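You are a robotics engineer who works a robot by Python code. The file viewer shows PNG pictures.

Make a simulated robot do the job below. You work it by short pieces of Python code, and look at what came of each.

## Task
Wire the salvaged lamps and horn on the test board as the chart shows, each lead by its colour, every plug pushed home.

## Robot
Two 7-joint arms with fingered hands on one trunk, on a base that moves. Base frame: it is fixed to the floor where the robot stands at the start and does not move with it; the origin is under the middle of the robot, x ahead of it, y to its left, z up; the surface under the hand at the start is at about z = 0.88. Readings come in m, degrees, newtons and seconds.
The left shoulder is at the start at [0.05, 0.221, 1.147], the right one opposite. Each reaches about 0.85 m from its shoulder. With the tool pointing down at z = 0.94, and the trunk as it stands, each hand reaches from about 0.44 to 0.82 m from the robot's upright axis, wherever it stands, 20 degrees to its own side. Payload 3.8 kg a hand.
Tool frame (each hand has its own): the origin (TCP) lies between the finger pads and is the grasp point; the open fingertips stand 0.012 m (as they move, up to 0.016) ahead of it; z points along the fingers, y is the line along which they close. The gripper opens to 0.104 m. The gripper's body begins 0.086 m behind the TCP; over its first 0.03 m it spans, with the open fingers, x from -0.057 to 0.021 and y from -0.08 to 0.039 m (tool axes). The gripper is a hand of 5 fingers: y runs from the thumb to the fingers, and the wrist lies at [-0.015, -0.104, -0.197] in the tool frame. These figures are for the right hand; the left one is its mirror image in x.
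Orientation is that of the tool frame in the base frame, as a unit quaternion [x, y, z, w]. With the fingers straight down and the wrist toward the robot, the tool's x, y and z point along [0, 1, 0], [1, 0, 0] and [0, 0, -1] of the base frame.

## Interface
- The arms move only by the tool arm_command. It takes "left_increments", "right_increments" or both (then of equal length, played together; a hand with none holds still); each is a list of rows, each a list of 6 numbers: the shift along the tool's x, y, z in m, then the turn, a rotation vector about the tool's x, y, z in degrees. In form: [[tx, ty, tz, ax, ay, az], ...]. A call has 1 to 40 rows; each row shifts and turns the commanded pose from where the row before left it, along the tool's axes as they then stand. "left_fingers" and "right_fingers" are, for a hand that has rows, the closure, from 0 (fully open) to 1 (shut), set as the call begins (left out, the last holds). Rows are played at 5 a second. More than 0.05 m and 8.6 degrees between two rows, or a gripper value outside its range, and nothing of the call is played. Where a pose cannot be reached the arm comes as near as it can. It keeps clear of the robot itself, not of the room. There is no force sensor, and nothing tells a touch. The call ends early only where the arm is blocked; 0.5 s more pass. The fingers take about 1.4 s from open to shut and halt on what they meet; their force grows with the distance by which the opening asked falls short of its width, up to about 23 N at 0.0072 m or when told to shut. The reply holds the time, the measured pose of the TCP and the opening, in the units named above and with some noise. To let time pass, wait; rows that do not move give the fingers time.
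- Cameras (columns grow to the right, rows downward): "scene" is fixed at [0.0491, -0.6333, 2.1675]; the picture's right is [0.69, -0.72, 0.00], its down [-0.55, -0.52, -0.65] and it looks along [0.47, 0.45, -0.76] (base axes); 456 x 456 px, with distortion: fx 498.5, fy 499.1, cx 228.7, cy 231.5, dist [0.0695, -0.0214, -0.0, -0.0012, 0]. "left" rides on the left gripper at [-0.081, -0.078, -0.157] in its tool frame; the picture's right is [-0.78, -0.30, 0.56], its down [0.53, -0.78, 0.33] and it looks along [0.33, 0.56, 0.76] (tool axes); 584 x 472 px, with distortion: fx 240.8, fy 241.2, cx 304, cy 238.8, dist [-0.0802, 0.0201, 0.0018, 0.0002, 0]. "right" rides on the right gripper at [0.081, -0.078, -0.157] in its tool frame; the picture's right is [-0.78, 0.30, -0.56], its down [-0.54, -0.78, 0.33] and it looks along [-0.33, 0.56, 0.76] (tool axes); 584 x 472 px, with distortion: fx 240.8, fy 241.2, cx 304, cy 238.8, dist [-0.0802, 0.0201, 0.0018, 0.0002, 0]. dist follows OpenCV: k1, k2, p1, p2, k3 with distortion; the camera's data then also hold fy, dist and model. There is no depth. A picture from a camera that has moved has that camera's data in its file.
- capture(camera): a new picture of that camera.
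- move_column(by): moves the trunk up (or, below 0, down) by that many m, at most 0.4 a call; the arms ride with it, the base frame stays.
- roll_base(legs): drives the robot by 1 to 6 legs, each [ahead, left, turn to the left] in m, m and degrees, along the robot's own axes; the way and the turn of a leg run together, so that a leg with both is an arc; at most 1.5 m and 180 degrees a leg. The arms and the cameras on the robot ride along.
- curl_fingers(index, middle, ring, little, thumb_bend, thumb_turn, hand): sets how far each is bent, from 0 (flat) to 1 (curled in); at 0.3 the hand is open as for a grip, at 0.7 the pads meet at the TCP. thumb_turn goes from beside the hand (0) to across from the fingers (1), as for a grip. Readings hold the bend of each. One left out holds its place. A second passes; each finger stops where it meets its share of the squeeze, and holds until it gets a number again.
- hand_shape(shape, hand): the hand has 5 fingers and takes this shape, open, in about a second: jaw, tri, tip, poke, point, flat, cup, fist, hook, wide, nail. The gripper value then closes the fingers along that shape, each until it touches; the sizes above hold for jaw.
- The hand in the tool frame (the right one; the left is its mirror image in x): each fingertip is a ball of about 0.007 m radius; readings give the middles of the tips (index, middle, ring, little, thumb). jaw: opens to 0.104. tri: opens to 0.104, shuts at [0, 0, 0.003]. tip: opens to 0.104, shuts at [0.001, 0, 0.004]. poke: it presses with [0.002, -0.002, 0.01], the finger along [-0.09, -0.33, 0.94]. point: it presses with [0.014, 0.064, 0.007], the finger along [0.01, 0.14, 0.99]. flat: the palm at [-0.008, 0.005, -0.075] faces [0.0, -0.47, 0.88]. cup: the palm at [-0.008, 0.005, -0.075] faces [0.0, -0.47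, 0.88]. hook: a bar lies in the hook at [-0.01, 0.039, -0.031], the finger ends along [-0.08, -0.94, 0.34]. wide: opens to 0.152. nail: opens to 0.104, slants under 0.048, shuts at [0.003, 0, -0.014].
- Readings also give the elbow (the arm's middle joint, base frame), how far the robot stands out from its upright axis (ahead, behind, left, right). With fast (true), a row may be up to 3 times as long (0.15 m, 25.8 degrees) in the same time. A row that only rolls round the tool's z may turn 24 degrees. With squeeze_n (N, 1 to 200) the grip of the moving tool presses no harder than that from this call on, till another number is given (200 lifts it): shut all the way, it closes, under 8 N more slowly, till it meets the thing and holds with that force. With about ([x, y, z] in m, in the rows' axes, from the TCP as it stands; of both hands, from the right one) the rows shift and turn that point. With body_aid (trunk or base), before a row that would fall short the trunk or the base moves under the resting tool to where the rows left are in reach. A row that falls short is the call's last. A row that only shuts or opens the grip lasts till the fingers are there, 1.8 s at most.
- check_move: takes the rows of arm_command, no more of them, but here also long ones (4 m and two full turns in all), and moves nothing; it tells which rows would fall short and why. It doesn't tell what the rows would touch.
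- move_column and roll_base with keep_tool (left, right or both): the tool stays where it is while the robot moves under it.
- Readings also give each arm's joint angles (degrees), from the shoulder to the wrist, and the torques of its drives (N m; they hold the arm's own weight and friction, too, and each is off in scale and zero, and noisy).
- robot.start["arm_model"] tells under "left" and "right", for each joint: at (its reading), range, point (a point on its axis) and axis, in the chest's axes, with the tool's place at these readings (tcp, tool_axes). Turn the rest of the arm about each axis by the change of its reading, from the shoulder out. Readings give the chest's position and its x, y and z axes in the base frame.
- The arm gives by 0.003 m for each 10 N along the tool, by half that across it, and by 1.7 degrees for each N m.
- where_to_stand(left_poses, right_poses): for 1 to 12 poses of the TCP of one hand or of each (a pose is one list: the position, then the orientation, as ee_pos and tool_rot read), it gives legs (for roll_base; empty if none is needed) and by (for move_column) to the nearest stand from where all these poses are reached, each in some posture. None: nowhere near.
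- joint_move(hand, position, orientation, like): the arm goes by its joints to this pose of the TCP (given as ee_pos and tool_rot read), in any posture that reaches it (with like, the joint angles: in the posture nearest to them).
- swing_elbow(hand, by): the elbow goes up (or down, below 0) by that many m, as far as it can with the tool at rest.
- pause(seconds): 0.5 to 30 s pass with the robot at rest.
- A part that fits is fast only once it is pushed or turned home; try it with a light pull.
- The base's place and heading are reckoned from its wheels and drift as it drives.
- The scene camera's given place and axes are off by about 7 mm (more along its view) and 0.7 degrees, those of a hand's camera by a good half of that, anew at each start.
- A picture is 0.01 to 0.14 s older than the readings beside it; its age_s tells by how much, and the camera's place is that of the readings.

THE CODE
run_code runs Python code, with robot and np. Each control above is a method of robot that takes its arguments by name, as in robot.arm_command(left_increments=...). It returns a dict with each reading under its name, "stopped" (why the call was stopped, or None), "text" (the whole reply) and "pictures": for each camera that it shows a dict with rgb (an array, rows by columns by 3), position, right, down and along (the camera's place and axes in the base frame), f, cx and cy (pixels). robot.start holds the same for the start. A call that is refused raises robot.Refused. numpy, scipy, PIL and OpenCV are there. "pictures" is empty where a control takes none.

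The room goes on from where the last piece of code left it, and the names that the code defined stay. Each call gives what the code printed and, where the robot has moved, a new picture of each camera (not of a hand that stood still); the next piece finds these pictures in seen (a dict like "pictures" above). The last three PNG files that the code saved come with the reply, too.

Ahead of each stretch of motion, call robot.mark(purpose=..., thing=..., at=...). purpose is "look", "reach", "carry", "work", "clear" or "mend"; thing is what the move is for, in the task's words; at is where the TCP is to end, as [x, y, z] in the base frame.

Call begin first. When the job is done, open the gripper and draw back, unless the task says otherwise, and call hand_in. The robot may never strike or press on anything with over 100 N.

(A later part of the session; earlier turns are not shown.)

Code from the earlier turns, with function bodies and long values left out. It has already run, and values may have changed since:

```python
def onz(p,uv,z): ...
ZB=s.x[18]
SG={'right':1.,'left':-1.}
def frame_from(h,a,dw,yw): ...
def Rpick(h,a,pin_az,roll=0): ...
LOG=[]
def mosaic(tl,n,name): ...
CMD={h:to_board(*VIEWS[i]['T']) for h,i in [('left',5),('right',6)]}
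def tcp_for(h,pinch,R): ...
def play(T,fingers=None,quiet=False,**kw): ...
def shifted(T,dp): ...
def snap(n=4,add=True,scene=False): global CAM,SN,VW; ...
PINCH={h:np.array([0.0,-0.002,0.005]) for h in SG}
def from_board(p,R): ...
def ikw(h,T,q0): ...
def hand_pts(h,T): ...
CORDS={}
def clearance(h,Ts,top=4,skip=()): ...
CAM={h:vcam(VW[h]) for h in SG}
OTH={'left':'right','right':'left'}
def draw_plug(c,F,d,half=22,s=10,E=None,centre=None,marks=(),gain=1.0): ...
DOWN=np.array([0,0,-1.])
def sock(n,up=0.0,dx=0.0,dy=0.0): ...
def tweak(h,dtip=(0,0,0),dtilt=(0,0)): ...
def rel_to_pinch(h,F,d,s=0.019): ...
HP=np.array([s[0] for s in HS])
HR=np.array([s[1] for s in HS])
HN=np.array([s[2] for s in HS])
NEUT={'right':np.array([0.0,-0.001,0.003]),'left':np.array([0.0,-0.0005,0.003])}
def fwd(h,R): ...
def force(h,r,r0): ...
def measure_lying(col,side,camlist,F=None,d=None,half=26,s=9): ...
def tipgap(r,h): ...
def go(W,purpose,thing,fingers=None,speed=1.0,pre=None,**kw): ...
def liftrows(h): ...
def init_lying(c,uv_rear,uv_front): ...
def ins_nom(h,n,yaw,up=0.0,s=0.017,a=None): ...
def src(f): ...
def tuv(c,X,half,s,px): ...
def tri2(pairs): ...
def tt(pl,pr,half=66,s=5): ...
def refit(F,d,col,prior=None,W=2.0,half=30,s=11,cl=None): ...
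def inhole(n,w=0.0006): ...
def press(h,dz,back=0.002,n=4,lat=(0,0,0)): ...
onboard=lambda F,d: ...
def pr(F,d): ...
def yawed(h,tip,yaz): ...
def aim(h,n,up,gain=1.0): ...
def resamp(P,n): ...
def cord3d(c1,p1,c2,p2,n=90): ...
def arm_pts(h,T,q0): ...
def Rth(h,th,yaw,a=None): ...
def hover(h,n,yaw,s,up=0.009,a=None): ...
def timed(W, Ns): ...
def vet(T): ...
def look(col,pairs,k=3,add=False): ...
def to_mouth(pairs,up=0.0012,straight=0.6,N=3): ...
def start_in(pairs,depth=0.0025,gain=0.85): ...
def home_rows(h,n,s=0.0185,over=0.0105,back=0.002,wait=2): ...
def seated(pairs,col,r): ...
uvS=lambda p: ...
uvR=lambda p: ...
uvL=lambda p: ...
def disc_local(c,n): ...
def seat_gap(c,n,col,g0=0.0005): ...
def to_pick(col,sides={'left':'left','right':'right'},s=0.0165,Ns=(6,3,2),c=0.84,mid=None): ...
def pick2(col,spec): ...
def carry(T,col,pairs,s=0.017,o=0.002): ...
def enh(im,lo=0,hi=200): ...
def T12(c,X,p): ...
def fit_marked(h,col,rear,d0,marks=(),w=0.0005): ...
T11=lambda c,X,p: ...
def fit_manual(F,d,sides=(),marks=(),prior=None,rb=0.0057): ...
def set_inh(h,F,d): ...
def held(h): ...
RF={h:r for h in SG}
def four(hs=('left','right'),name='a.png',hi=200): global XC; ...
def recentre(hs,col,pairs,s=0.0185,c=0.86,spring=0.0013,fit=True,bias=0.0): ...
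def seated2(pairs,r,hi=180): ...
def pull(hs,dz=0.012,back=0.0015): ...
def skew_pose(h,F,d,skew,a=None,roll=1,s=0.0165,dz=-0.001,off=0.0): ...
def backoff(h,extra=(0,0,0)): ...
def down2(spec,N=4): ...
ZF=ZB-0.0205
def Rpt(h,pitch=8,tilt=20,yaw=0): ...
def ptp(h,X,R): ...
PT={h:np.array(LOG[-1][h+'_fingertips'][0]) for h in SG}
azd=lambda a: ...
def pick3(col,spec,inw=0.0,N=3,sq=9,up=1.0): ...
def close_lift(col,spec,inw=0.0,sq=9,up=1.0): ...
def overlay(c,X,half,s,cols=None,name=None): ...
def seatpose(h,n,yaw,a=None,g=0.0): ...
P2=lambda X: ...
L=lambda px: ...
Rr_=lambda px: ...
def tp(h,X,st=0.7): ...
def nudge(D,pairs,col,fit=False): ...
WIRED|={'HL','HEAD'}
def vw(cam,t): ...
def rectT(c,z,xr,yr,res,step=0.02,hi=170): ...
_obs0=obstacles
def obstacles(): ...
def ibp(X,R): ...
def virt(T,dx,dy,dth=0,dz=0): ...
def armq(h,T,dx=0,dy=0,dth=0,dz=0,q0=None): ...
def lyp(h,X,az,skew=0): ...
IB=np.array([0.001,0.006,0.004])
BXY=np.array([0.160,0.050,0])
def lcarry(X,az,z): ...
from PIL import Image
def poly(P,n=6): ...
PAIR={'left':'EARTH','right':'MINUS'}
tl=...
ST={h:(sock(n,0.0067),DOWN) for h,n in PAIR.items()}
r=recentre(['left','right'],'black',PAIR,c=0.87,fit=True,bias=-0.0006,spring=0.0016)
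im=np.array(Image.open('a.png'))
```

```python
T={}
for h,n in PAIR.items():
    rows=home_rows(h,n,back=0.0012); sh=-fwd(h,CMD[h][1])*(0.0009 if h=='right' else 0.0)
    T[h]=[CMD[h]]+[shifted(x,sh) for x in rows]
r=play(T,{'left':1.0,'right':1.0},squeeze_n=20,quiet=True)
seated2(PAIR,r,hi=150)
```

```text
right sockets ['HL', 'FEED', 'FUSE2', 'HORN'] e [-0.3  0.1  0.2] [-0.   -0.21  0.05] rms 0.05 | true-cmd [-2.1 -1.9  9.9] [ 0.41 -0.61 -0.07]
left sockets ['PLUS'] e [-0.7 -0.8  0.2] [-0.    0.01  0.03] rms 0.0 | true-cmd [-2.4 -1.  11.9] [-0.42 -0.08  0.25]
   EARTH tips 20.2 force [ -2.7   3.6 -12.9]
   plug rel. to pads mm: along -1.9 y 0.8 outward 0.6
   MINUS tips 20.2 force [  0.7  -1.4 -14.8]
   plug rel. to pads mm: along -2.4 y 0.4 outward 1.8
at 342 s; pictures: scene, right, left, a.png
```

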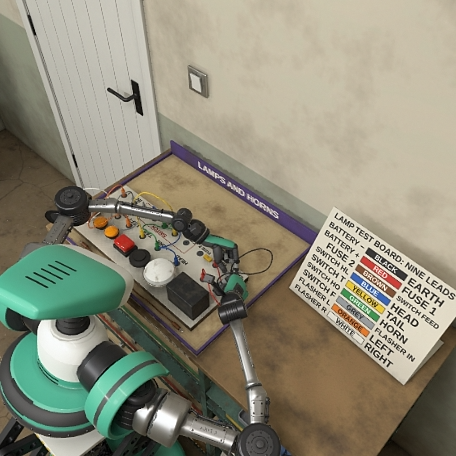

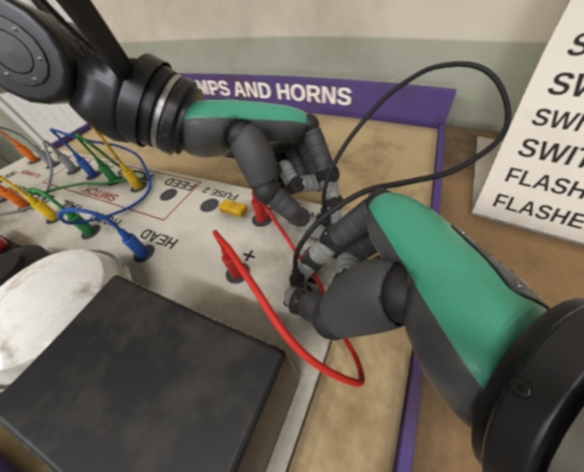

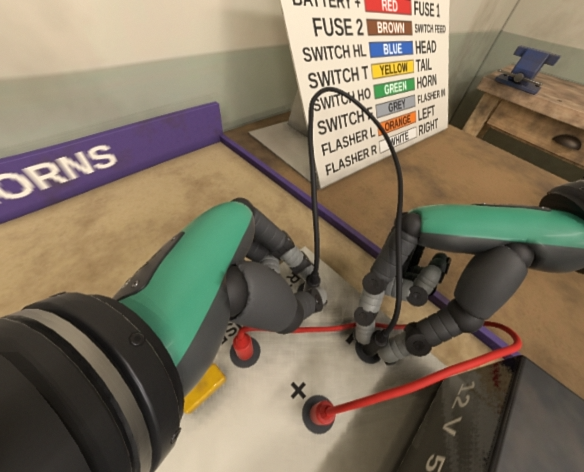

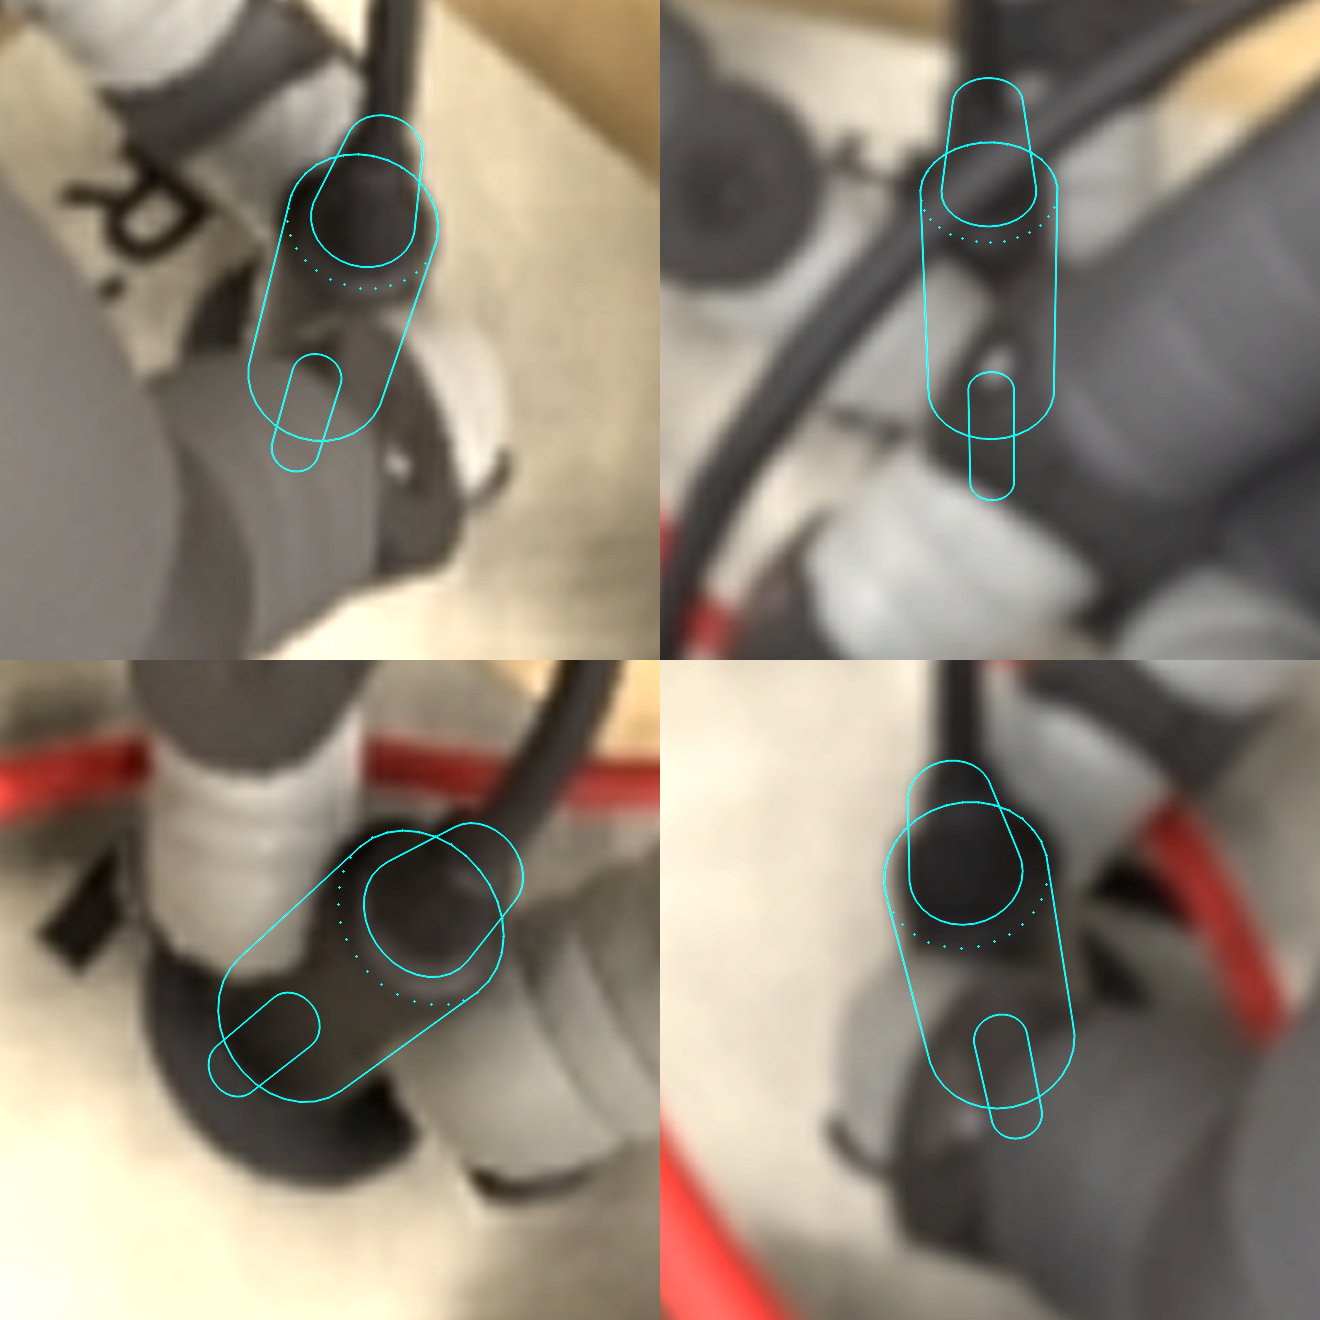

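```python
r=pull(['left','right'],0.0138,0.0012)
seated2(PAIR,r,hi=150)
```

```text
right sockets ['HL', 'FEED', 'FUSE2', 'HORN', 'PLUS'] e [-0.2 -1.3  0.5] [ 0.   -0.16 -0.06] rms 0.09 | true-cmd [-1.2 -1.8 -1.5] [-0.13  0.33 -0.24]
left sockets ['PLUS'] e [-0.8 -0.4  0.1] [-0.    0.01  0.03] rms 0.0 | true-cmd [-1.9 -0.4  0.1] [0.4  0.37 0.1 ]
   EARTH tips 21.0 force [0.4 2.  6.4]
   plug rel. to pads mm: along 0.1 y 0.6 outward 0.2
   MINUS tips 19.8 force [5.1 2.  2.5]
   plug rel. to pads mm: along 0.0 y -0.5 outward 0.6
at 342 s; pictures: scene, a.png
```

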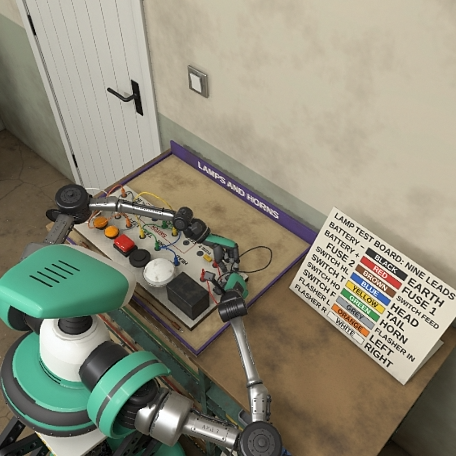

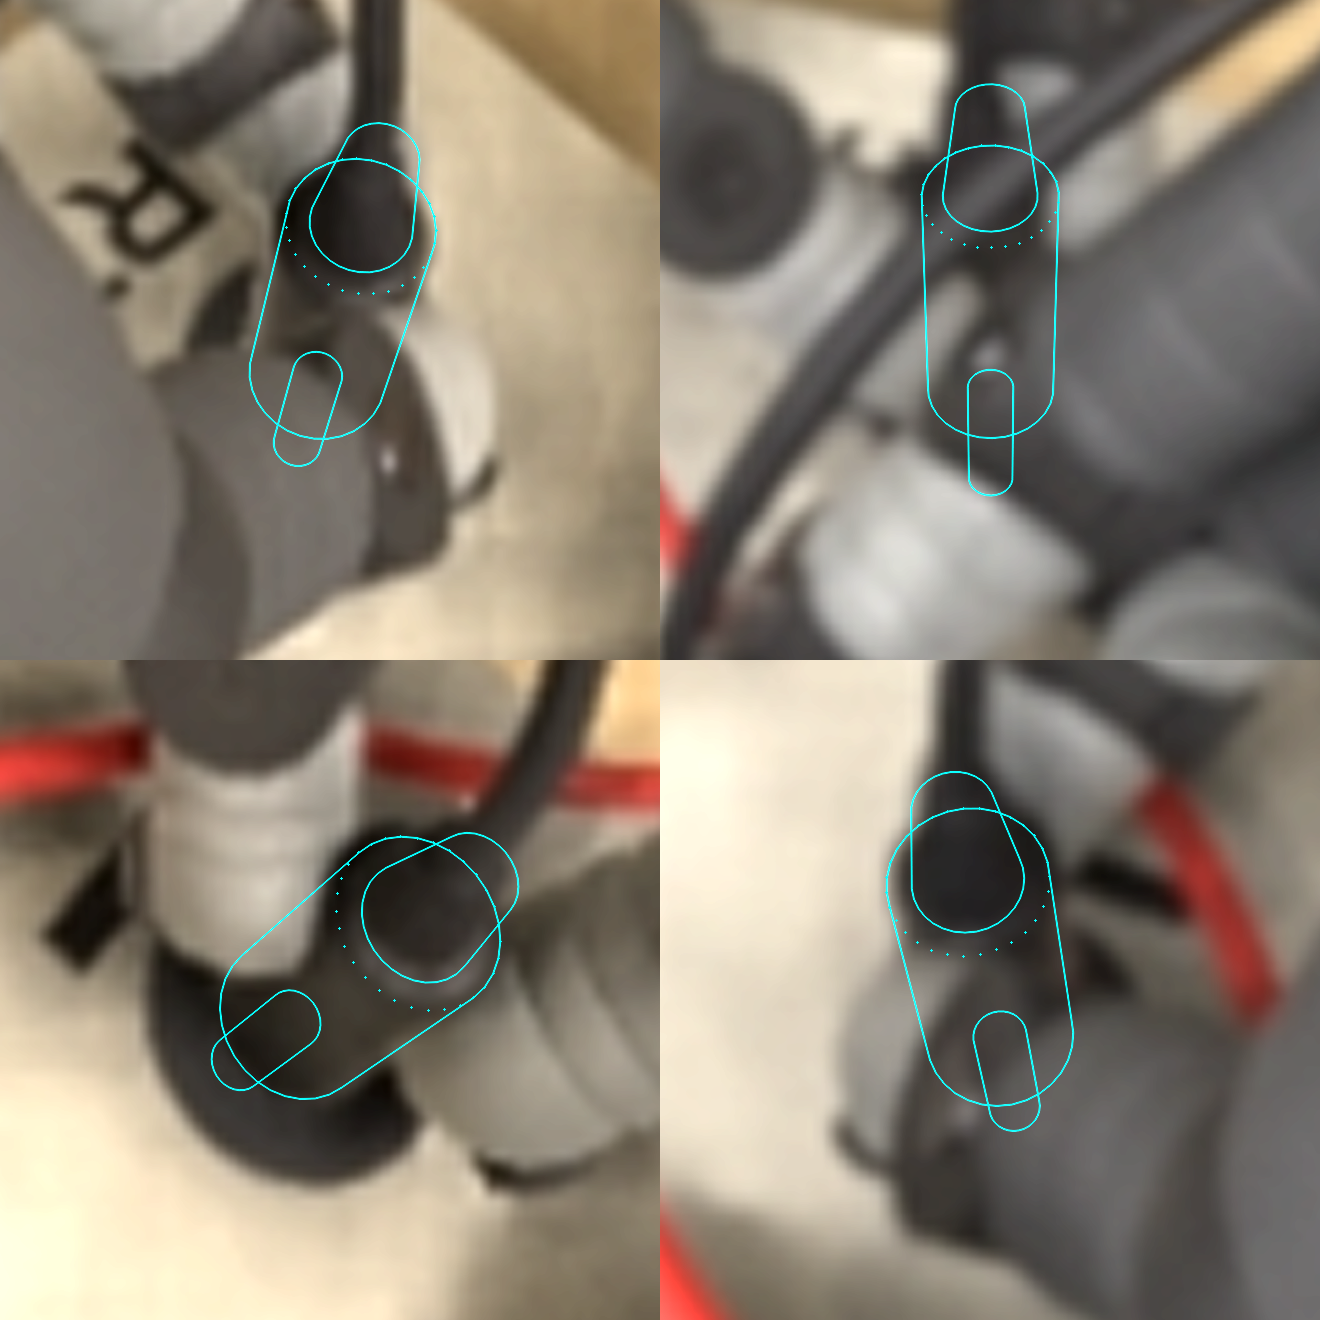

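```python
WIRED|={'EARTH','MINUS'} if isinstance(WIRED,set) else None
print(WIRED)
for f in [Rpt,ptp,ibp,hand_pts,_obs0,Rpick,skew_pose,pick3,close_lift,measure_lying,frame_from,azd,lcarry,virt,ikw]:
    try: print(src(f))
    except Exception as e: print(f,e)
print({h:np.round(robot.start['arm_model'][h]['range']).tolist() for h in SG}); print(LOG[-1]['stands out'],LOG[-1]['trunk travel left (down, up)'],PINCH,NEUT)
```

```text
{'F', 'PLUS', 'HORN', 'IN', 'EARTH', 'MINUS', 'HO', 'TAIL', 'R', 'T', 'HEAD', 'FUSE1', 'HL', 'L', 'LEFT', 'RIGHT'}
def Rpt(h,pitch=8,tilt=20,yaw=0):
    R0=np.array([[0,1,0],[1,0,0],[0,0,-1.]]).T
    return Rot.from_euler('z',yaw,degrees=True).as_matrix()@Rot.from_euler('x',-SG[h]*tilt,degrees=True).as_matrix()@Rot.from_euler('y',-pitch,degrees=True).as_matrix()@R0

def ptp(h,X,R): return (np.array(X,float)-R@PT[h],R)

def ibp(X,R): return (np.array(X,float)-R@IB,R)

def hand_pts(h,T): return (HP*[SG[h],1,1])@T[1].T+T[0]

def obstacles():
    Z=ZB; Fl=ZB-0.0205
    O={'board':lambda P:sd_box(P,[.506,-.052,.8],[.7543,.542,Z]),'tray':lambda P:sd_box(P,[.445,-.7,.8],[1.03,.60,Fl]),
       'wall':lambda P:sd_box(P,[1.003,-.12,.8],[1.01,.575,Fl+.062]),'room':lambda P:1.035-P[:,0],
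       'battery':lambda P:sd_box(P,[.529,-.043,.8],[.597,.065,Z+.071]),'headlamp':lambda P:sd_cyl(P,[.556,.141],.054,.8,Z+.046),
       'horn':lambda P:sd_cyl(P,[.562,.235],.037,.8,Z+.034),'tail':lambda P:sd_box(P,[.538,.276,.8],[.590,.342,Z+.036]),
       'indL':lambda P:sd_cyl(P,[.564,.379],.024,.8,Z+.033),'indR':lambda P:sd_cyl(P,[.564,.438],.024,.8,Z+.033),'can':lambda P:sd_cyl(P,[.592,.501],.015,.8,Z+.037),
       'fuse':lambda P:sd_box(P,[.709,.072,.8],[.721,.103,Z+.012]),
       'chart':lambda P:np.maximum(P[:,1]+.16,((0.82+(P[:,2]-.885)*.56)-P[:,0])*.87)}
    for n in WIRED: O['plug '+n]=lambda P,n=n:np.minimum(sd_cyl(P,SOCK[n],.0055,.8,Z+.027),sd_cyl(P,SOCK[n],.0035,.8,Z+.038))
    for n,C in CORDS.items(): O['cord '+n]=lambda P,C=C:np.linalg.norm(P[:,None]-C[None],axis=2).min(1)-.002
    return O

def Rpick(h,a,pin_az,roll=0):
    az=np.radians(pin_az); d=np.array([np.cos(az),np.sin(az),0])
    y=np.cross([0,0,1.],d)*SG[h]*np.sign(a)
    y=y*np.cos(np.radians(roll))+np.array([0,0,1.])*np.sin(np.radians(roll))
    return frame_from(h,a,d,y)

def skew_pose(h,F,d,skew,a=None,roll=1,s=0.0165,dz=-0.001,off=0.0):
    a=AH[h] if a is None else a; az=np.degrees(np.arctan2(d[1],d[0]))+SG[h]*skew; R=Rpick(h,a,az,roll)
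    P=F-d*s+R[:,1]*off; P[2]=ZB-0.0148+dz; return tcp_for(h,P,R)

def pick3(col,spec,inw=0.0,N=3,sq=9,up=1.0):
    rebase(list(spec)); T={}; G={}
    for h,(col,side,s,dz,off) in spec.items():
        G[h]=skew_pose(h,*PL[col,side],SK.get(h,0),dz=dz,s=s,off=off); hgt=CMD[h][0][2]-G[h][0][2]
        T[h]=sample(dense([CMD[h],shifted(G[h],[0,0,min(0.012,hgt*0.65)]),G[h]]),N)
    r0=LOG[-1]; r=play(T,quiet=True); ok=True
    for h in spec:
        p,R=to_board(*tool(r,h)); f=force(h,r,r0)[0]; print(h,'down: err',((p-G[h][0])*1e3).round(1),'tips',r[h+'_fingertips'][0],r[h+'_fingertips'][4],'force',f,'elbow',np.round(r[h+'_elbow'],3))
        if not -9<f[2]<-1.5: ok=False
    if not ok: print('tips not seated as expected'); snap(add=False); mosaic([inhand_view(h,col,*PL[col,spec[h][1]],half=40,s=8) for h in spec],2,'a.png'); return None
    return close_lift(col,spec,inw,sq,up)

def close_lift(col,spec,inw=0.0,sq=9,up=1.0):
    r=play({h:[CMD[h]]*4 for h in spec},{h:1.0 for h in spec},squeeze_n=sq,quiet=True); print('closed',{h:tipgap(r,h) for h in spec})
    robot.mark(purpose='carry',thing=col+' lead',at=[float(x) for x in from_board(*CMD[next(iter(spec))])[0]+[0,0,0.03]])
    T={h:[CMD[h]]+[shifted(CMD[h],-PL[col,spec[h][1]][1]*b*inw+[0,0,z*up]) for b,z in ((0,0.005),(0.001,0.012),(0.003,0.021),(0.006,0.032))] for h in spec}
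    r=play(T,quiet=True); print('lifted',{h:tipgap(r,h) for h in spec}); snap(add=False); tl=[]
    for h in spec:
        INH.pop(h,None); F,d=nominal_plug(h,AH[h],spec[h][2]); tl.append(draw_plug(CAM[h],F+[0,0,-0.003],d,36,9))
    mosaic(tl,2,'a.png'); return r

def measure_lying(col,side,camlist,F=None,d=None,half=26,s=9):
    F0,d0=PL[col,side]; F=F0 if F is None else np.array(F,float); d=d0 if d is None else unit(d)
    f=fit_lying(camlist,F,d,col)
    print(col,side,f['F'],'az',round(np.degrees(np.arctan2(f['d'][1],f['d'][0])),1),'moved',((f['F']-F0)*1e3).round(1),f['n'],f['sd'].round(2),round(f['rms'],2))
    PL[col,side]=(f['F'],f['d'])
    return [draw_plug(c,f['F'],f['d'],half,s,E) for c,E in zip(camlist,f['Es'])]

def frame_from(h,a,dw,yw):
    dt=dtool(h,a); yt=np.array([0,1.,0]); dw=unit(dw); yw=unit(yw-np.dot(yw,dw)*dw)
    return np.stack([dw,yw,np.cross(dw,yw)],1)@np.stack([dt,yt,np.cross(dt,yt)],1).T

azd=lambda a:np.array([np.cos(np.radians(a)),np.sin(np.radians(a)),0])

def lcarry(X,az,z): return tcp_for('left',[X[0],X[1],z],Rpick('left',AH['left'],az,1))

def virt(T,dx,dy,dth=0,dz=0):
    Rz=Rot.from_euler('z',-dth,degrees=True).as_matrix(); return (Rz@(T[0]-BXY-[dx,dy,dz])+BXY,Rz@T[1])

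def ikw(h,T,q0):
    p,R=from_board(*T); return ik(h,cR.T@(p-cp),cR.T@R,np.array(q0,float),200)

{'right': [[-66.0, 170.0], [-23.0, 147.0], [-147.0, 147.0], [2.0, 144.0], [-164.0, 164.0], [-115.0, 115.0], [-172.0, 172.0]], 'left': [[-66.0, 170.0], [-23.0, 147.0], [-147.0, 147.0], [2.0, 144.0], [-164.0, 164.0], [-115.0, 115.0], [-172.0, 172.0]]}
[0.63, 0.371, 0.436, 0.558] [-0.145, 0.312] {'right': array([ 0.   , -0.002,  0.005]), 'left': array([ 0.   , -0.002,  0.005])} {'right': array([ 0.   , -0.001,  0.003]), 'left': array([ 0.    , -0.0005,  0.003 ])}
at 342 s; pictures: none, as the robot has not moved
```

```python
for n in dict.fromkeys(HN):
    m=HN==n; print(n,m.sum(),(HP[m][0]*1e3).round(),(HP[m][-1]*1e3).round(),(HR[m][[0,-1]]*1e3).round(1))
print(PT,IB)
sk=['tray']+['cord '+c for c in CORDS]
print('RIGHT final pinch: pinch x,y, hand az')
for az in (-90,-80,-70,-60,-45):
    for X in ((0.495,-0.075),(0.50,-0.075),(0.50,-0.082),(0.51,-0.082),(0.52,-0.082)):
        T_=tcp_for('right',[X[0],X[1],ZF+0.0055],Rpick('right',42,az,1)); print(az,X,clearance('right',T_,3,sk))
print('LEFT final pinch')
for az in (90,100,110,125):
    for X in ((0.497,-0.075),(0.497,-0.085),(0.505,-0.09),(0.52,-0.09)):
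        T_=tcp_for('left',[X[0],X[1],ZF+0.0055],Rpick('left',42,az,1)); print(az,X,clearance('left',T_,3,sk))
snap(add=False,scene=True)
for uv in ((497,910),(930,1110),(1135,855),(700,1085),(945,1135)): print(uv,onz(CAM['scene'],np.array(uv)/2.5,0.884).round(3))
```

```text
thumb 12 [  0. -12.   3.] [  0. -30. -95.] [ 7.5 15. ]
index 12 [ 0. 12.  4.] [  7.  28. -78.] [ 7. 10.]
middle 12 [-11.  28. -78.] [ -9.  -4. -50.] [9. 7.]
ring 12 [-28.  26. -78.] [-25.  -7. -56.] [9. 7.]
little 12 [-45.  20. -82.] [-37.  -8. -62.] [9. 7.]
palm 24 [-44.  22. -82.] [  10.  -40. -122.] [13. 15.]
wrist 4 [ -15.  -55. -135.] [ -15. -104. -197.] [35. 50.]
camera 4 [  84.  -84. -165.] [  20.  -85. -170.] [19.  8.]
{'right': array([ 0.0135,  0.0623, -0.0002]), 'left': array([-0.0139,  0.0663, -0.0021])} [0.001 0.006 0.004]
RIGHT final pinch: pinch x,y, hand az
-90 (0.495, -0.075) [(-6, 'battery', 'index'), (-4, 'board', 'index'), (-1, 'rimF', 'thumb')]
-90 (0.5, -0.075) [(-11, 'battery', 'index'), (-4, 'board', 'index'), (3, 'rimF', 'thumb')]
-90 (0.5, -0.082) [(-11, 'battery', 'index'), (0, 'board', 'index'), (3, 'rimF', 'thumb')]
-90 (0.51, -0.082) [(-21, 'battery', 'index'), (0, 'board', 'index'), (10, 'rimF', 'thumb')]
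-90 (0.52, -0.082) [(-30, 'battery', 'index'), (0, 'board', 'index'), (19, 'rimF', 'thumb')]
-80 (0.495, -0.075) [(-6, 'board', 'index'), (-2, 'rimF', 'thumb'), (-1, 'battery', 'index')]
-80 (0.5, -0.075) [(-6, 'battery', 'index'), (-6, 'board', 'index'), (1, 'rimF', 'thumb')]
-80 (0.5, -0.082) [(-4, 'battery', 'index'), (-4, 'board', 'index'), (1, 'rimF', 'thumb')]
-80 (0.51, -0.082) [(-13, 'battery', 'index'), (-4, 'board', 'index'), (8, 'rimF', 'thumb')]
-80 (0.52, -0.082) [(-21, 'battery', 'index'), (-4, 'board', 'index'), (16, 'rimF', 'thumb')]
-70 (0.495, -0.075) [(-8, 'board', 'index'), (-2, 'rimF', 'thumb'), (6, 'battery', 'index')]
-70 (0.5, -0.075) [(-8, 'board', 'index'), (1, 'battery', 'index'), (1, 'rimF', 'thumb')]
-70 (0.5, -0.082) [(-4, 'board', 'index'), (1, 'battery', 'index'), (1, 'rimF', 'thumb')]
-70 (0.51, -0.082) [(-9, 'battery', 'index'), (-4, 'board', 'index'), (7, 'rimF', 'thumb')]
-70 (0.52, -0.082) [(-15, 'battery', 'index'), (-4, 'board', 'index'), (14, 'rimF', 'thumb')]
-60 (0.495, -0.075) [(-8, 'board', 'index'), (-3, 'rimF', 'thumb'), (11, 'battery', 'middle')]
-60 (0.5, -0.075) [(-8, 'board', 'index'), (0, 'rimF', 'thumb'), (6, 'battery', 'middle')]
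-60 (0.5, -0.082) [(-6, 'board', 'index'), (0, 'rimF', 'thumb'), (8, 'battery', 'index')]
-60 (0.51, -0.082) [(-6, 'board', 'index'), (-2, 'battery', 'index'), (6, 'rimF', 'thumb')]
-60 (0.52, -0.082) [(-11, 'battery', 'index'), (-6, 'board', 'index'), (13, 'rimF', 'thumb')]
-45 (0.495, -0.075) [(-5, 'board', 'index'), (-2, 'rimF', 'thumb'), (16, 'battery', 'ring')]
-45 (0.5, -0.075) [(-9, 'board', 'index'), (1, 'rimF', 'thumb'), (12, 'battery', 'ring')]
-45 (0.5, -0.082) [(-8, 'board', 'index'), (1, 'rimF', 'thumb'), (15, 'battery', 'ring')]
-45 (0.51, -0.082) [(-8, 'board', 'index'), (6, 'battery', 'middle'), (6, 'rimF', 'thumb')]
-45 (0.52, -0.082) [(-8, 'board', 'index'), (-3, 'battery', 'index'), (12, 'rimF', 'thumb')]
LEFT final pinch
90 (0.497, -0.075) [(0, 'rimF', 'thumb'), (12, 'rimR', 'index'), (17, 'board', 'index')]
90 (0.497, -0.085) [(0, 'rimF', 'thumb'), (6, 'rimR', 'thumb'), (27, 'board', 'index')]
90 (0.505, -0.09) [(3, 'rimR', 'thumb'), (6, 'rimF', 'thumb'), (32, 'board', 'index')]
90 (0.52, -0.09) [(3, 'rimR', 'thumb'), (19, 'rimF', 'thumb'), (32, 'board', 'index')]
100 (0.497, -0.075) [(2, 'rimF', 'thumb'), (10, 'rimR', 'thumb'), (14, 'board', 'index')]
100 (0.497, -0.085) [(2, 'rimF', 'thumb'), (4, 'rimR', 'thumb'), (24, 'board', 'index')]
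100 (0.505, -0.09) [(2, 'rimR', 'thumb'), (9, 'rimF', 'thumb'), (29, 'board', 'index')]
100 (0.52, -0.09) [(2, 'rimR', 'thumb'), (22, 'rimF', 'thumb'), (29, 'board', 'index')]
110 (0.497, -0.075) [(5, 'rimF', 'thumb'), (9, 'rimR', 'thumb'), (12, 'board', 'index')]
110 (0.497, -0.085) [(2, 'rimR', 'thumb'), (5, 'rimF', 'thumb'), (22, 'board', 'index')]
110 (0.505, -0.09) [(0, 'rimR', 'thumb'), (12, 'rimF', 'thumb'), (27, 'board', 'index')]
110 (0.52, -0.09) [(0, 'rimR', 'thumb'), (26, 'rimF', 'thumb'), (27, 'board', 'index')]
125 (0.497, -0.075) [(7, 'rimR', 'thumb'), (9, 'board', 'index'), (9, 'rimF', 'thumb')]
125 (0.497, -0.085) [(1, 'rimR', 'thumb'), (9, 'rimF', 'thumb'), (19, 'board', 'index')]
125 (0.505, -0.09) [(-2, 'rimR', 'thumb'), (17, 'rimF', 'thumb'), (24, 'board', 'index')]
125 (0.52, -0.09) [(-2, 'rimR', 'thumb'), (24, 'board', 'index'), (32, 'rimF', 'thumb')]
right sockets ['HL', 'FEED', 'FUSE2', 'HORN', 'PLUS'] e [-0.2 -1.3  0.5] [ 0.   -0.16 -0.06] rms 0.08 | true-cmd [-1.2 -1.8 -1.5] [-0.13  0.33 -0.24]
left sockets ['PLUS'] e [-0.8 -0.4  0.1] [-0.    0.01  0.03] rms 0.0 | true-cmd [-1.9 -0.4  0.1] [0.4  0.37 0.1 ]
(497, 910) [ 0.455 -0.141  0.884]
(930, 1110) [ 0.603 -0.603  0.884]
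(1135, 855) [ 1.003 -0.618  0.884]
(700, 1085) [ 0.464 -0.424  0.884]
(945, 1135) [ 0.593 -0.626  0.884]
at 342 s; pictures: none, as the robot has not moved
```

```python
for a in (42,50,55,60):
    print('AH',a)
    for yaw in (0,15,30,45):
        R=Rth('right',90,yaw,a); T_=tcp_for('right',sock('FUSE2',0.0165),R); print('   FUSE2 yaw',yaw,clearance('right',T_,3,sk))
    if a>42:
      for az in (-90,-80,-70):
        for X in ((0.497,-0.075),(0.497,-0.083),(0.503,-0.083)):
            T_=tcp_for('right',[X[0],X[1],ZF+0.0055],Rpick('right',a,az,1)); print('   ',az,X,clearance('right',T_,3,sk))
for a in (70,80,90,100):
    for az in (-90,-75,-60):
        for X in ((0.50,-0.072),(0.507,-0.072)):
            T_=tcp_for('right',[X[0],X[1],ZF+0.0055],Rpick('right',a,az,1)); print(a,az,X,clearance('right',T_,3,sk))
```

```text
AH 42
   FUSE2 yaw 0 [(-6, 'plug FUSE1', 'little'), (9, 'fuse', 'ring'), (10, 'board', 'index')]
   FUSE2 yaw 15 [(3, 'plug FUSE1', 'little'), (7, 'fuse', 'thumb'), (10, 'board', 'index')]
   FUSE2 yaw 30 [(5, 'fuse', 'thumb'), (10, 'board', 'index'), (17, 'plug FUSE1', 'thumb')]
   FUSE2 yaw 45 [(4, 'fuse', 'thumb'), (10, 'board', 'index'), (17, 'plug FUSE1', 'thumb')]
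AH 50
   FUSE2 yaw 0 [(-8, 'plug FUSE1', 'little'), (3, 'fuse', 'ring'), (6, 'board', 'little')]
   FUSE2 yaw 15 [(1, 'plug FUSE1', 'little'), (6, 'board', 'little'), (6, 'fuse', 'thumb')]
   FUSE2 yaw 30 [(4, 'fuse', 'thumb'), (8, 'board', 'little'), (10, 'plug FUSE1', 'thumb')]
   FUSE2 yaw 45 [(3, 'fuse', 'thumb'), (10, 'board', 'index'), (11, 'plug FUSE1', 'thumb')]
    -90 (0.497, -0.075) [(-8, 'battery', 'index'), (0, 'board', 'index'), (1, 'rimF', 'thumb')]
    -90 (0.497, -0.083) [(-7, 'battery', 'index'), (1, 'rimF', 'thumb'), (4, 'board', 'index')]
    -90 (0.503, -0.083) [(-13, 'battery', 'index'), (4, 'board', 'index'), (6, 'rimF', 'thumb')]
    -80 (0.497, -0.075) [(-4, 'board', 'index'), (-3, 'battery', 'index'), (0, 'rimF', 'thumb')]
    -80 (0.497, -0.083) [(-1, 'battery', 'index'), (0, 'rimF', 'thumb'), (1, 'board', 'index')]
    -80 (0.503, -0.083) [(-7, 'battery', 'index'), (1, 'board', 'index'), (5, 'rimF', 'thumb')]
    -70 (0.497, -0.075) [(-6, 'board', 'index'), (0, 'rimF', 'thumb'), (3, 'battery', 'index')]
    -70 (0.497, -0.083) [(-1, 'board', 'index'), (0, 'rimF', 'thumb'), (3, 'battery', 'index')]
    -70 (0.503, -0.083) [(-2, 'battery', 'index'), (-1, 'board', 'index'), (4, 'rimF', 'thumb')]
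AH 55
   FUSE2 yaw 0 [(-8, 'plug FUSE1', 'little'), (-1, 'fuse', 'ring'), (0, 'board', 'little')]
   FUSE2 yaw 15 [(0, 'board', 'little'), (1, 'plug EARTH', 'palm'), (1, 'plug FUSE1', 'little')]
   FUSE2 yaw 30 [(3, 'board', 'little'), (3, 'fuse', 'thumb'), (5, 'plug FUSE1', 'thumb')]
   FUSE2 yaw 45 [(2, 'fuse', 'thumb'), (6, 'board', 'little'), (8, 'plug FUSE1', 'thumb')]
    -90 (0.497, -0.075) [(-8, 'battery', 'index'), (2, 'board', 'index'), (2, 'rimF', 'thumb')]
    -90 (0.497, -0.083) [(-7, 'battery', 'index'), (2, 'rimF', 'thumb'), (7, 'board', 'index')]
    -90 (0.503, -0.083) [(-13, 'battery', 'index'), (7, 'board', 'index'), (7, 'rimF', 'thumb')]
    -80 (0.497, -0.075) [(-3, 'battery', 'index'), (-2, 'board', 'index'), (1, 'rimF', 'thumb')]
    -80 (0.497, -0.083) [(-1, 'battery', 'index'), (1, 'rimF', 'thumb'), (4, 'board', 'index')]
    -80 (0.503, -0.083) [(-7, 'battery', 'index'), (4, 'board', 'index'), (6, 'rimF', 'thumb')]
    -70 (0.497, -0.075) [(-5, 'board', 'index'), (1, 'rimF', 'thumb'), (2, 'battery', 'index')]
    -70 (0.497, -0.083) [(1, 'rimF', 'thumb'), (2, 'board', 'index'), (4, 'battery', 'index')]
    -70 (0.503, -0.083) [(-1, 'battery', 'index'), (2, 'board', 'index'), (5, 'rimF', 'thumb')]
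AH 60
   FUSE2 yaw 0 [(-8, 'battery', 'wrist'), (-8, 'plug FUSE1', 'little'), (-6, 'fuse', 'ring')]
   FUSE2 yaw 15 [(-11, 'plug EARTH', 'palm'), (-5, 'board', 'little'), (1, 'plug FUSE1', 'ring')]
   FUSE2 yaw 30 [(-2, 'board', 'little'), (0, 'plug FUSE1', 'thumb'), (2, 'fuse', 'thumb')]
   FUSE2 yaw 45 [(1, 'board', 'little'), (1, 'fuse', 'thumb'), (5, 'plug FUSE1', 'thumb')]
    -90 (0.497, -0.075) [(-7, 'battery', 'index'), (3, 'rimF', 'thumb'), (4, 'board', 'index')]
    -90 (0.497, -0.083) [(-7, 'battery', 'index'), (3, 'rimF', 'thumb'), (10, 'board', 'index')]
    -90 (0.503, -0.083) [(-13, 'battery', 'index'), (7, 'rimF', 'thumb'), (10, 'board', 'index')]
    -80 (0.497, -0.075) [(-2, 'battery', 'index'), (0, 'board', 'index'), (2, 'rimF', 'thumb')]
    -80 (0.497, -0.083) [(-1, 'battery', 'index'), (2, 'rimF', 'thumb'), (6, 'board', 'index')]
    -80 (0.503, -0.083) [(-6, 'battery', 'index'), (6, 'board', 'index'), (6, 'rimF', 'thumb')]
    -70 (0.497, -0.075) [(-3, 'board', 'index'), (1, 'battery', 'index'), (2, 'rimF', 'thumb')]
    -70 (0.497, -0.083) [(2, 'rimF', 'thumb'), (3, 'board', 'index'), (4, 'battery', 'index')]
    -70 (0.503, -0.083) [(-2, 'battery', 'index'), (3, 'board', 'index'), (6, 'rimF', 'thumb')]
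70 -90 (0.5, -0.072) [(-10, 'battery', 'index'), (5, 'board', 'index'), (5, 'rimF', 'thumb')]
70 -90 (0.507, -0.072) [(-16, 'battery', 'index'), (5, 'board', 'index'), (11, 'rimF', 'thumb')]
70 -75 (0.5, -0.072) [(-4, 'battery', 'index'), (0, 'board', 'index'), (5, 'rimF', 'thumb')]
70 -75 (0.507, -0.072) [(-9, 'battery', 'index'), (0, 'board', 'index'), (10, 'rimF', 'thumb')]
70 -60 (0.5, -0.072) [(-4, 'board', 'index'), (1, 'battery', 'index'), (5, 'rimF', 'thumb')]
70 -60 (0.507, -0.072) [(-6, 'battery', 'index'), (-4, 'board', 'index'), (11, 'rimF', 'thumb')]
80 -90 (0.5, -0.072) [(-5, 'battery', 'palm'), (6, 'rimF', 'thumb'), (9, 'board', 'index')]
80 -90 (0.507, -0.072) [(-9, 'battery', 'palm'), (9, 'board', 'index'), (11, 'rimF', 'thumb')]
80 -75 (0.5, -0.072) [(-3, 'battery', 'index'), (3, 'board', 'index'), (6, 'rimF', 'thumb')]
80 -75 (0.507, -0.072) [(-9, 'battery', 'index'), (3, 'board', 'index'), (11, 'rimF', 'thumb')]
80 -60 (0.5, -0.072) [(-2, 'board', 'index'), (-1, 'battery', 'index'), (7, 'rimF', 'thumb')]
80 -60 (0.507, -0.072) [(-6, 'battery', 'index'), (-2, 'board', 'index'), (12, 'rimF', 'thumb')]
90 -90 (0.5, -0.072) [(6, 'rimF', 'thumb'), (7, 'battery', 'palm'), (12, 'board', 'index')]
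90 -90 (0.507, -0.072) [(6, 'battery', 'palm'), (11, 'rimF', 'thumb'), (12, 'board', 'index')]
90 -75 (0.5, -0.072) [(4, 'battery', 'palm'), (6, 'board', 'index'), (6, 'rimF', 'thumb')]
90 -75 (0.507, -0.072) [(1, 'battery', 'palm'), (6, 'board', 'index'), (12, 'rimF', 'thumb')]
90 -60 (0.5, -0.072) [(0, 'board', 'index'), (2, 'battery', 'index'), (8, 'rimF', 'thumb')]
90 -60 (0.507, -0.072) [(-1, 'battery', 'index'), (0, 'board', 'index'), (14, 'rimF', 'thumb')]
100 -90 (0.5, -0.072) [(6, 'rimF', 'thumb'), (13, 'board', 'index'), (22, 'battery', 'palm')]
100 -90 (0.507, -0.072) [(11, 'rimF', 'thumb'), (13, 'board', 'index'), (21, 'battery', 'palm')]
100 -75 (0.5, -0.072) [(7, 'rimF', 'thumb'), (8, 'board', 'index'), (16, 'battery', 'palm')]
100 -75 (0.507, -0.072) [(8, 'board', 'index'), (12, 'rimF', 'thumb'), (15, 'battery', 'palm')]
100 -60 (0.5, -0.072) [(2, 'board', 'index'), (8, 'battery', 'index'), (9, 'rimF', 'thumb')]
100 -60 (0.507, -0.072) [(2, 'board', 'index'), (8, 'battery', 'index'), (15, 'rimF', 'thumb')]
at 342 s; pictures: none, as the robot has not moved
```

```python
ZBN=0.884
KP={'poke0':('right',ptp('right',(0.481,0.04,ZF+0.007),Rpt('right',8,0,10))),
    'poke1':('right',ptp('right',(0.49,-0.055,ZF+0.007),Rpt('right',8,0,10))),
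    'upr':('right',tcp_for('right',(0.50,-0.07,ZF+0.0055),Rpick('right',98,-90,1))),
    'set':('right',tcp_for('right',(0.56,-0.30,ZBN+0.0055),Rpick('right',98,-78,1))),
    'fin':('right',tcp_for('right',(0.56,-0.30,ZBN+0.0055),Rpick('right',42,-78,1))),
    'drag':('right',tcp_for('right',(0.62,-0.60,0.98),Rpick('right',42,-78,1))),
    'lpick':('left',tcp_for('left',(0.525,-0.175,ZBN+0.0055),Rpick('left',42,102,1)))}
for bx,by,dth in ((0.0,-0.25,0),(-0.06,-0.25,0),(-0.06,-0.18,0),(-0.1,-0.3,10),(-0.12,-0.25,0)):
    print('base',bx,by,dth)
    for k,(h,T_) in KP.items():
        q0=[60,40,-60,110,-100,0,-60] if k in('poke0','poke1','upr','set') else None
        print('  ',k,armq(h,T_,bx-BXY[0],by-BXY[1],dth,0,q0))
```

```text
base 0.0 -0.25 0
   poke0 ([103, -18, -86, 87, -137, 96, -89], 0.0, [0.35, -0.35, 1.05], 0.49)
   poke1 ([106, 1, -89, 108, -133, 96, -85], 0.0, [0.38, -0.44, 1.06], 0.412)
   upr ([108, 2, -86, 93, -125, 88, -86], 0.0, [0.38, -0.44, 1.07], 0.469)
   set ([158, 23, -147, 113, -89, 25, -105], 0.0, [0.27, -0.56, 1.26], 0.395)
   fin ([117, 13, -105, 100, -132, 104, -124], 0.0, [0.37, -0.5, 1.11], 0.443)
   drag ([130, 60, -108, 109, -135, 81, -157], 0.0, [0.24, -0.71, 1.12], 0.41)
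   lpick ([121, 4, -110, 89, 67, -115, 73], 0.0, [0.37, -0.03, 1.13], 0.483)
base -0.06 -0.25 0
   poke0 ([107, -17, -89, 78, -132, 87, -94], 0.0, [0.3, -0.35, 1.07], 0.519)
   poke1 ([113, 2, -94, 99, -127, 84, -89], 0.0, [0.31, -0.45, 1.1], 0.447)
   upr ([114, 0, -93, 81, -118, 77, -91], 0.0, [0.31, -0.44, 1.1], 0.511)
   set ([149, 22, -143, 98, -78, 27, -121], 0.0, [0.24, -0.56, 1.23], 0.453)
   fin ([116, 10, -106, 87, -133, 97, -131], 0.0, [0.31, -0.49, 1.1], 0.491)
   drag ([126, 51, -107, 93, -134, 75, -160], 0.0, [0.22, -0.68, 1.12], 0.469)
   lpick ([113, 2, -104, 74, 54, -113, 60], 0.0, [0.31, -0.04, 1.09], 0.531)
base -0.06 -0.18 0
   poke0 ([111, -3, -92, 96, -129, 86, -89], 0.0, [0.31, -0.35, 1.09], 0.461)
   poke1 ([117, 16, -98, 113, -126, 81, -87], 0.0, [0.31, -0.45, 1.11], 0.395)
   upr ([119, 13, -99, 94, -114, 72, -89], 0.0, [0.31, -0.43, 1.12], 0.466)
   set ([151, 32, -147, 101, -76, 26, -132], 0.0, [0.22, -0.54, 1.22], 0.443)
   fin ([118, 23, -108, 97, -136, 94, -132], 0.0, [0.3, -0.48, 1.11], 0.455)
   drag ([127, 59, -108, 91, -134, 68, -167], 0.0, [0.19, -0.63, 1.11], 0.478)
   lpick ([111, -13, -104, 56, 54, -112, 57], 0.0, [0.3, -0.05, 1.08], 0.575)
base -0.1 -0.3 10
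   poke0 ([108, -14, -91, 68, -131, 84, -96], 0.0, [0.28, -0.35, 1.07], 0.549)
   poke1 ([111, 6, -94, 92, -129, 84, -91], 0.0, [0.31, -0.45, 1.09], 0.475)
   upr ([111, 3, -92, 72, -120, 77, -94], 0.0, [0.3, -0.43, 1.09], 0.536)
   set ([149, 25, -147, 95, -80, 29, -118], 0.0, [0.25, -0.57, 1.23], 0.465)
   fin ([115, 14, -107, 80, -133, 97, -132], 0.0, [0.31, -0.49, 1.1], 0.513)
   drag ([127, 57, -109, 92, -135, 78, -158], 0.0, [0.23, -0.69, 1.12], 0.473)
   lpick ([112, -11, -106, 55, 51, -101, 48], 0.0, [0.23, -0.1, 1.08], 0.578)
base -0.12 -0.25 0
   poke0 ([112, -18, -95, 66, -125, 76, -99], 0.0, [0.23, -0.35, 1.09], 0.553)
   poke1 ([118, 1, -100, 88, -122, 73, -94], 0.0, [0.25, -0.44, 1.12], 0.487)
   upr ([118, -5, -101, 65, -108, 66, -100], 0.0, [0.25, -0.41, 1.12], 0.556)
   set ([137, 22, -147, 83, -164, -9, -28], np.float64(224.7), [0.21, -0.56, 1.18], 0.505)
   fin ([114, 5, -107, 70, -134, 88, -138], 0.0, [0.26, -0.46, 1.09], 0.541)
   drag ([123, 41, -106, 75, -132, 68, -165], 0.0, [0.19, -0.64, 1.12], 0.529)
   lpick ([111, -6, -106, 54, 52, -104, 50], 0.0, [0.25, -0.08, 1.08], 0.58)
at 342 s; pictures: none, as the robot has not moved
```

```python
CORDS['black']=poly([(0.716,-0.0186,0.95),(0.72,-0.022,1.0),(0.745,-0.045,1.06),(0.765,-0.085,1.10),(0.745,-0.11,1.09),(0.70,-0.07,1.04),(0.66,-0.025,0.99),(0.6517,-0.0188,0.95)])
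bl=backoff('left'); br=backoff('right')
Wl=[bl[1],bl[2],tcp_for('left',(0.745,0.09,1.10),Rth('left',85,22)),tcp_for('left',(0.76,0.31,1.18),Rth('left',78,10))]
Wr=[br[1],br[2],tcp_for('right',(0.63,-0.085,1.035),Rth('right',78,5)),tcp_for('right',(0.61,-0.08,1.09),Rth('right',55,8))]
T=timed({'left':Wl,'right':Wr},[2,2,4,6])
T={h:[T[h][0],shifted(T[h][0],[0,0,-0.001]),shifted(T[h][0],[0,0,-0.001])]+T[h][1:] for h in T}
if vet(T):
    robot.mark(purpose='clear',thing='black lead',at=[float(x) for x in from_board(*T['right'][-1])[0]])
    r=play(T,{'left':0.85,'right':0.85}); snap(add=False,scene=True)
```

```text
left max step 0.052 2.3 [(-11, 'cord red', 'thumb', 1), (-2, 'plug EARTH', 'thumb', 0), (1, 'cord yellow', 'wrist', 2), (10, 'board', 'thumb', 0)]
right max step 0.022 3.9 [(-9, 'cord red', 'thumb', 2), (-3, 'plug MINUS', 'thumb', 0), (5, 'cord black', 'palm', 0), (11, 'board', 'thumb', 0)]
hands (0.019, 0, 'thumb', 'index')
in reach
Traceback (most recent call last):
  File "code293", line 9, in <module>
    r=play(T,{'left':0.85,'right':0.85}); snap(add=False,scene=True)
  File "code22", line 43, in play
    r=keep(robot.arm_command(**a,**kw))
           ~~~~~~~~~~~~~~~~~^^^^^^^^^^
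Refused: row 13 steps farther than a row can; nothing moved
at 342 s; pictures: scene
```

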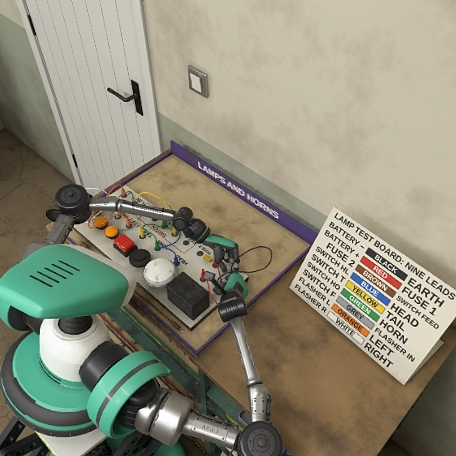

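```python
T=timed({'left':Wl,'right':Wr},[2,2,4,7])
T={h:[T[h][0],shifted(T[h][0],[0,0,-0.001]),shifted(T[h][0],[0,0,-0.001])]+T[h][1:] for h in T}
if vet(T):
    robot.mark(purpose='clear',thing='black lead',at=[float(x) for x in from_board(*T['right'][-1])[0]])
    r=play(T,{'left':0.85,'right':0.85}); snap(add=False,scene=True)
    Image.fromarray(SN['right']['rgb'].astype(np.uint8)).resize((1168,944),Image.LANCZOS).save('r.png')
    mosaic([enh(draw_plug(CAM[c_],sock(n),DOWN,30,11),hi=170) for n in ('EARTH','MINUS') for c_ in ('left','right')],2,'a.png')
```

```text
left max step 0.045 2.1 [(-11, 'cord red', 'thumb', 1), (-2, 'plug EARTH', 'thumb', 0), (1, 'cord yellow', 'wrist', 2), (10, 'board', 'thumb', 0)]
right max step 0.022 3.3 [(-9, 'cord red', 'thumb', 2), (-3, 'plug MINUS', 'thumb', 0), (5, 'cord black', 'palm', 0), (11, 'board', 'thumb', 0)]
hands (0.019, 0, 'thumb', 'index')
in reach
t 346.3 stopped None chest [0.2044, 0.0554, 1.0673]
right pos [ 0.6137 -0.0796  1.0951] err mm [1.6 0.7 0.1] deg 0.28 open 0.0168 q [117, 56, -58, 121, -91, 98, -121] elbow [0.42, -0.39, 1.11] tips [0.0006, 0.0158, 0.0044] [-0.0007, -0.0156, 0.0034]
left pos [0.7608 0.3136 1.1872] err mm [-1.6  1.5  2.9] deg 0.12 open 0.0166 q [139, 53, -91, 67, 119, -80, 22] elbow [0.41, 0.49, 1.17] tips [-0.0004, 0.0144, 0.0036] [0.0001, -0.0158, 0.0028]
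right sockets ['HL', 'FEED', 'FUSE2', 'EARTH', 'PLUS', 'MINUS'] e [-1.  -0.6  0.2] [0.01 0.06 0.07] rms 0.05 | true-cmd [ 0.1 -0.5  0.8] [-0.19  0.24 -0.06]
left sockets ['HL', 'FEED', 'FUSE2', 'EARTH', 'LEFT', 'PLUS', 'MINUS'] e [-0.9 -0.5  0.1] [0.15 0.06 0.03] rms 0.06 | true-cmd [-2.5  0.4  3.1] [0.04 0.06 0.07]
at 346 s; pictures: scene, right, left, r.png, a.png
```

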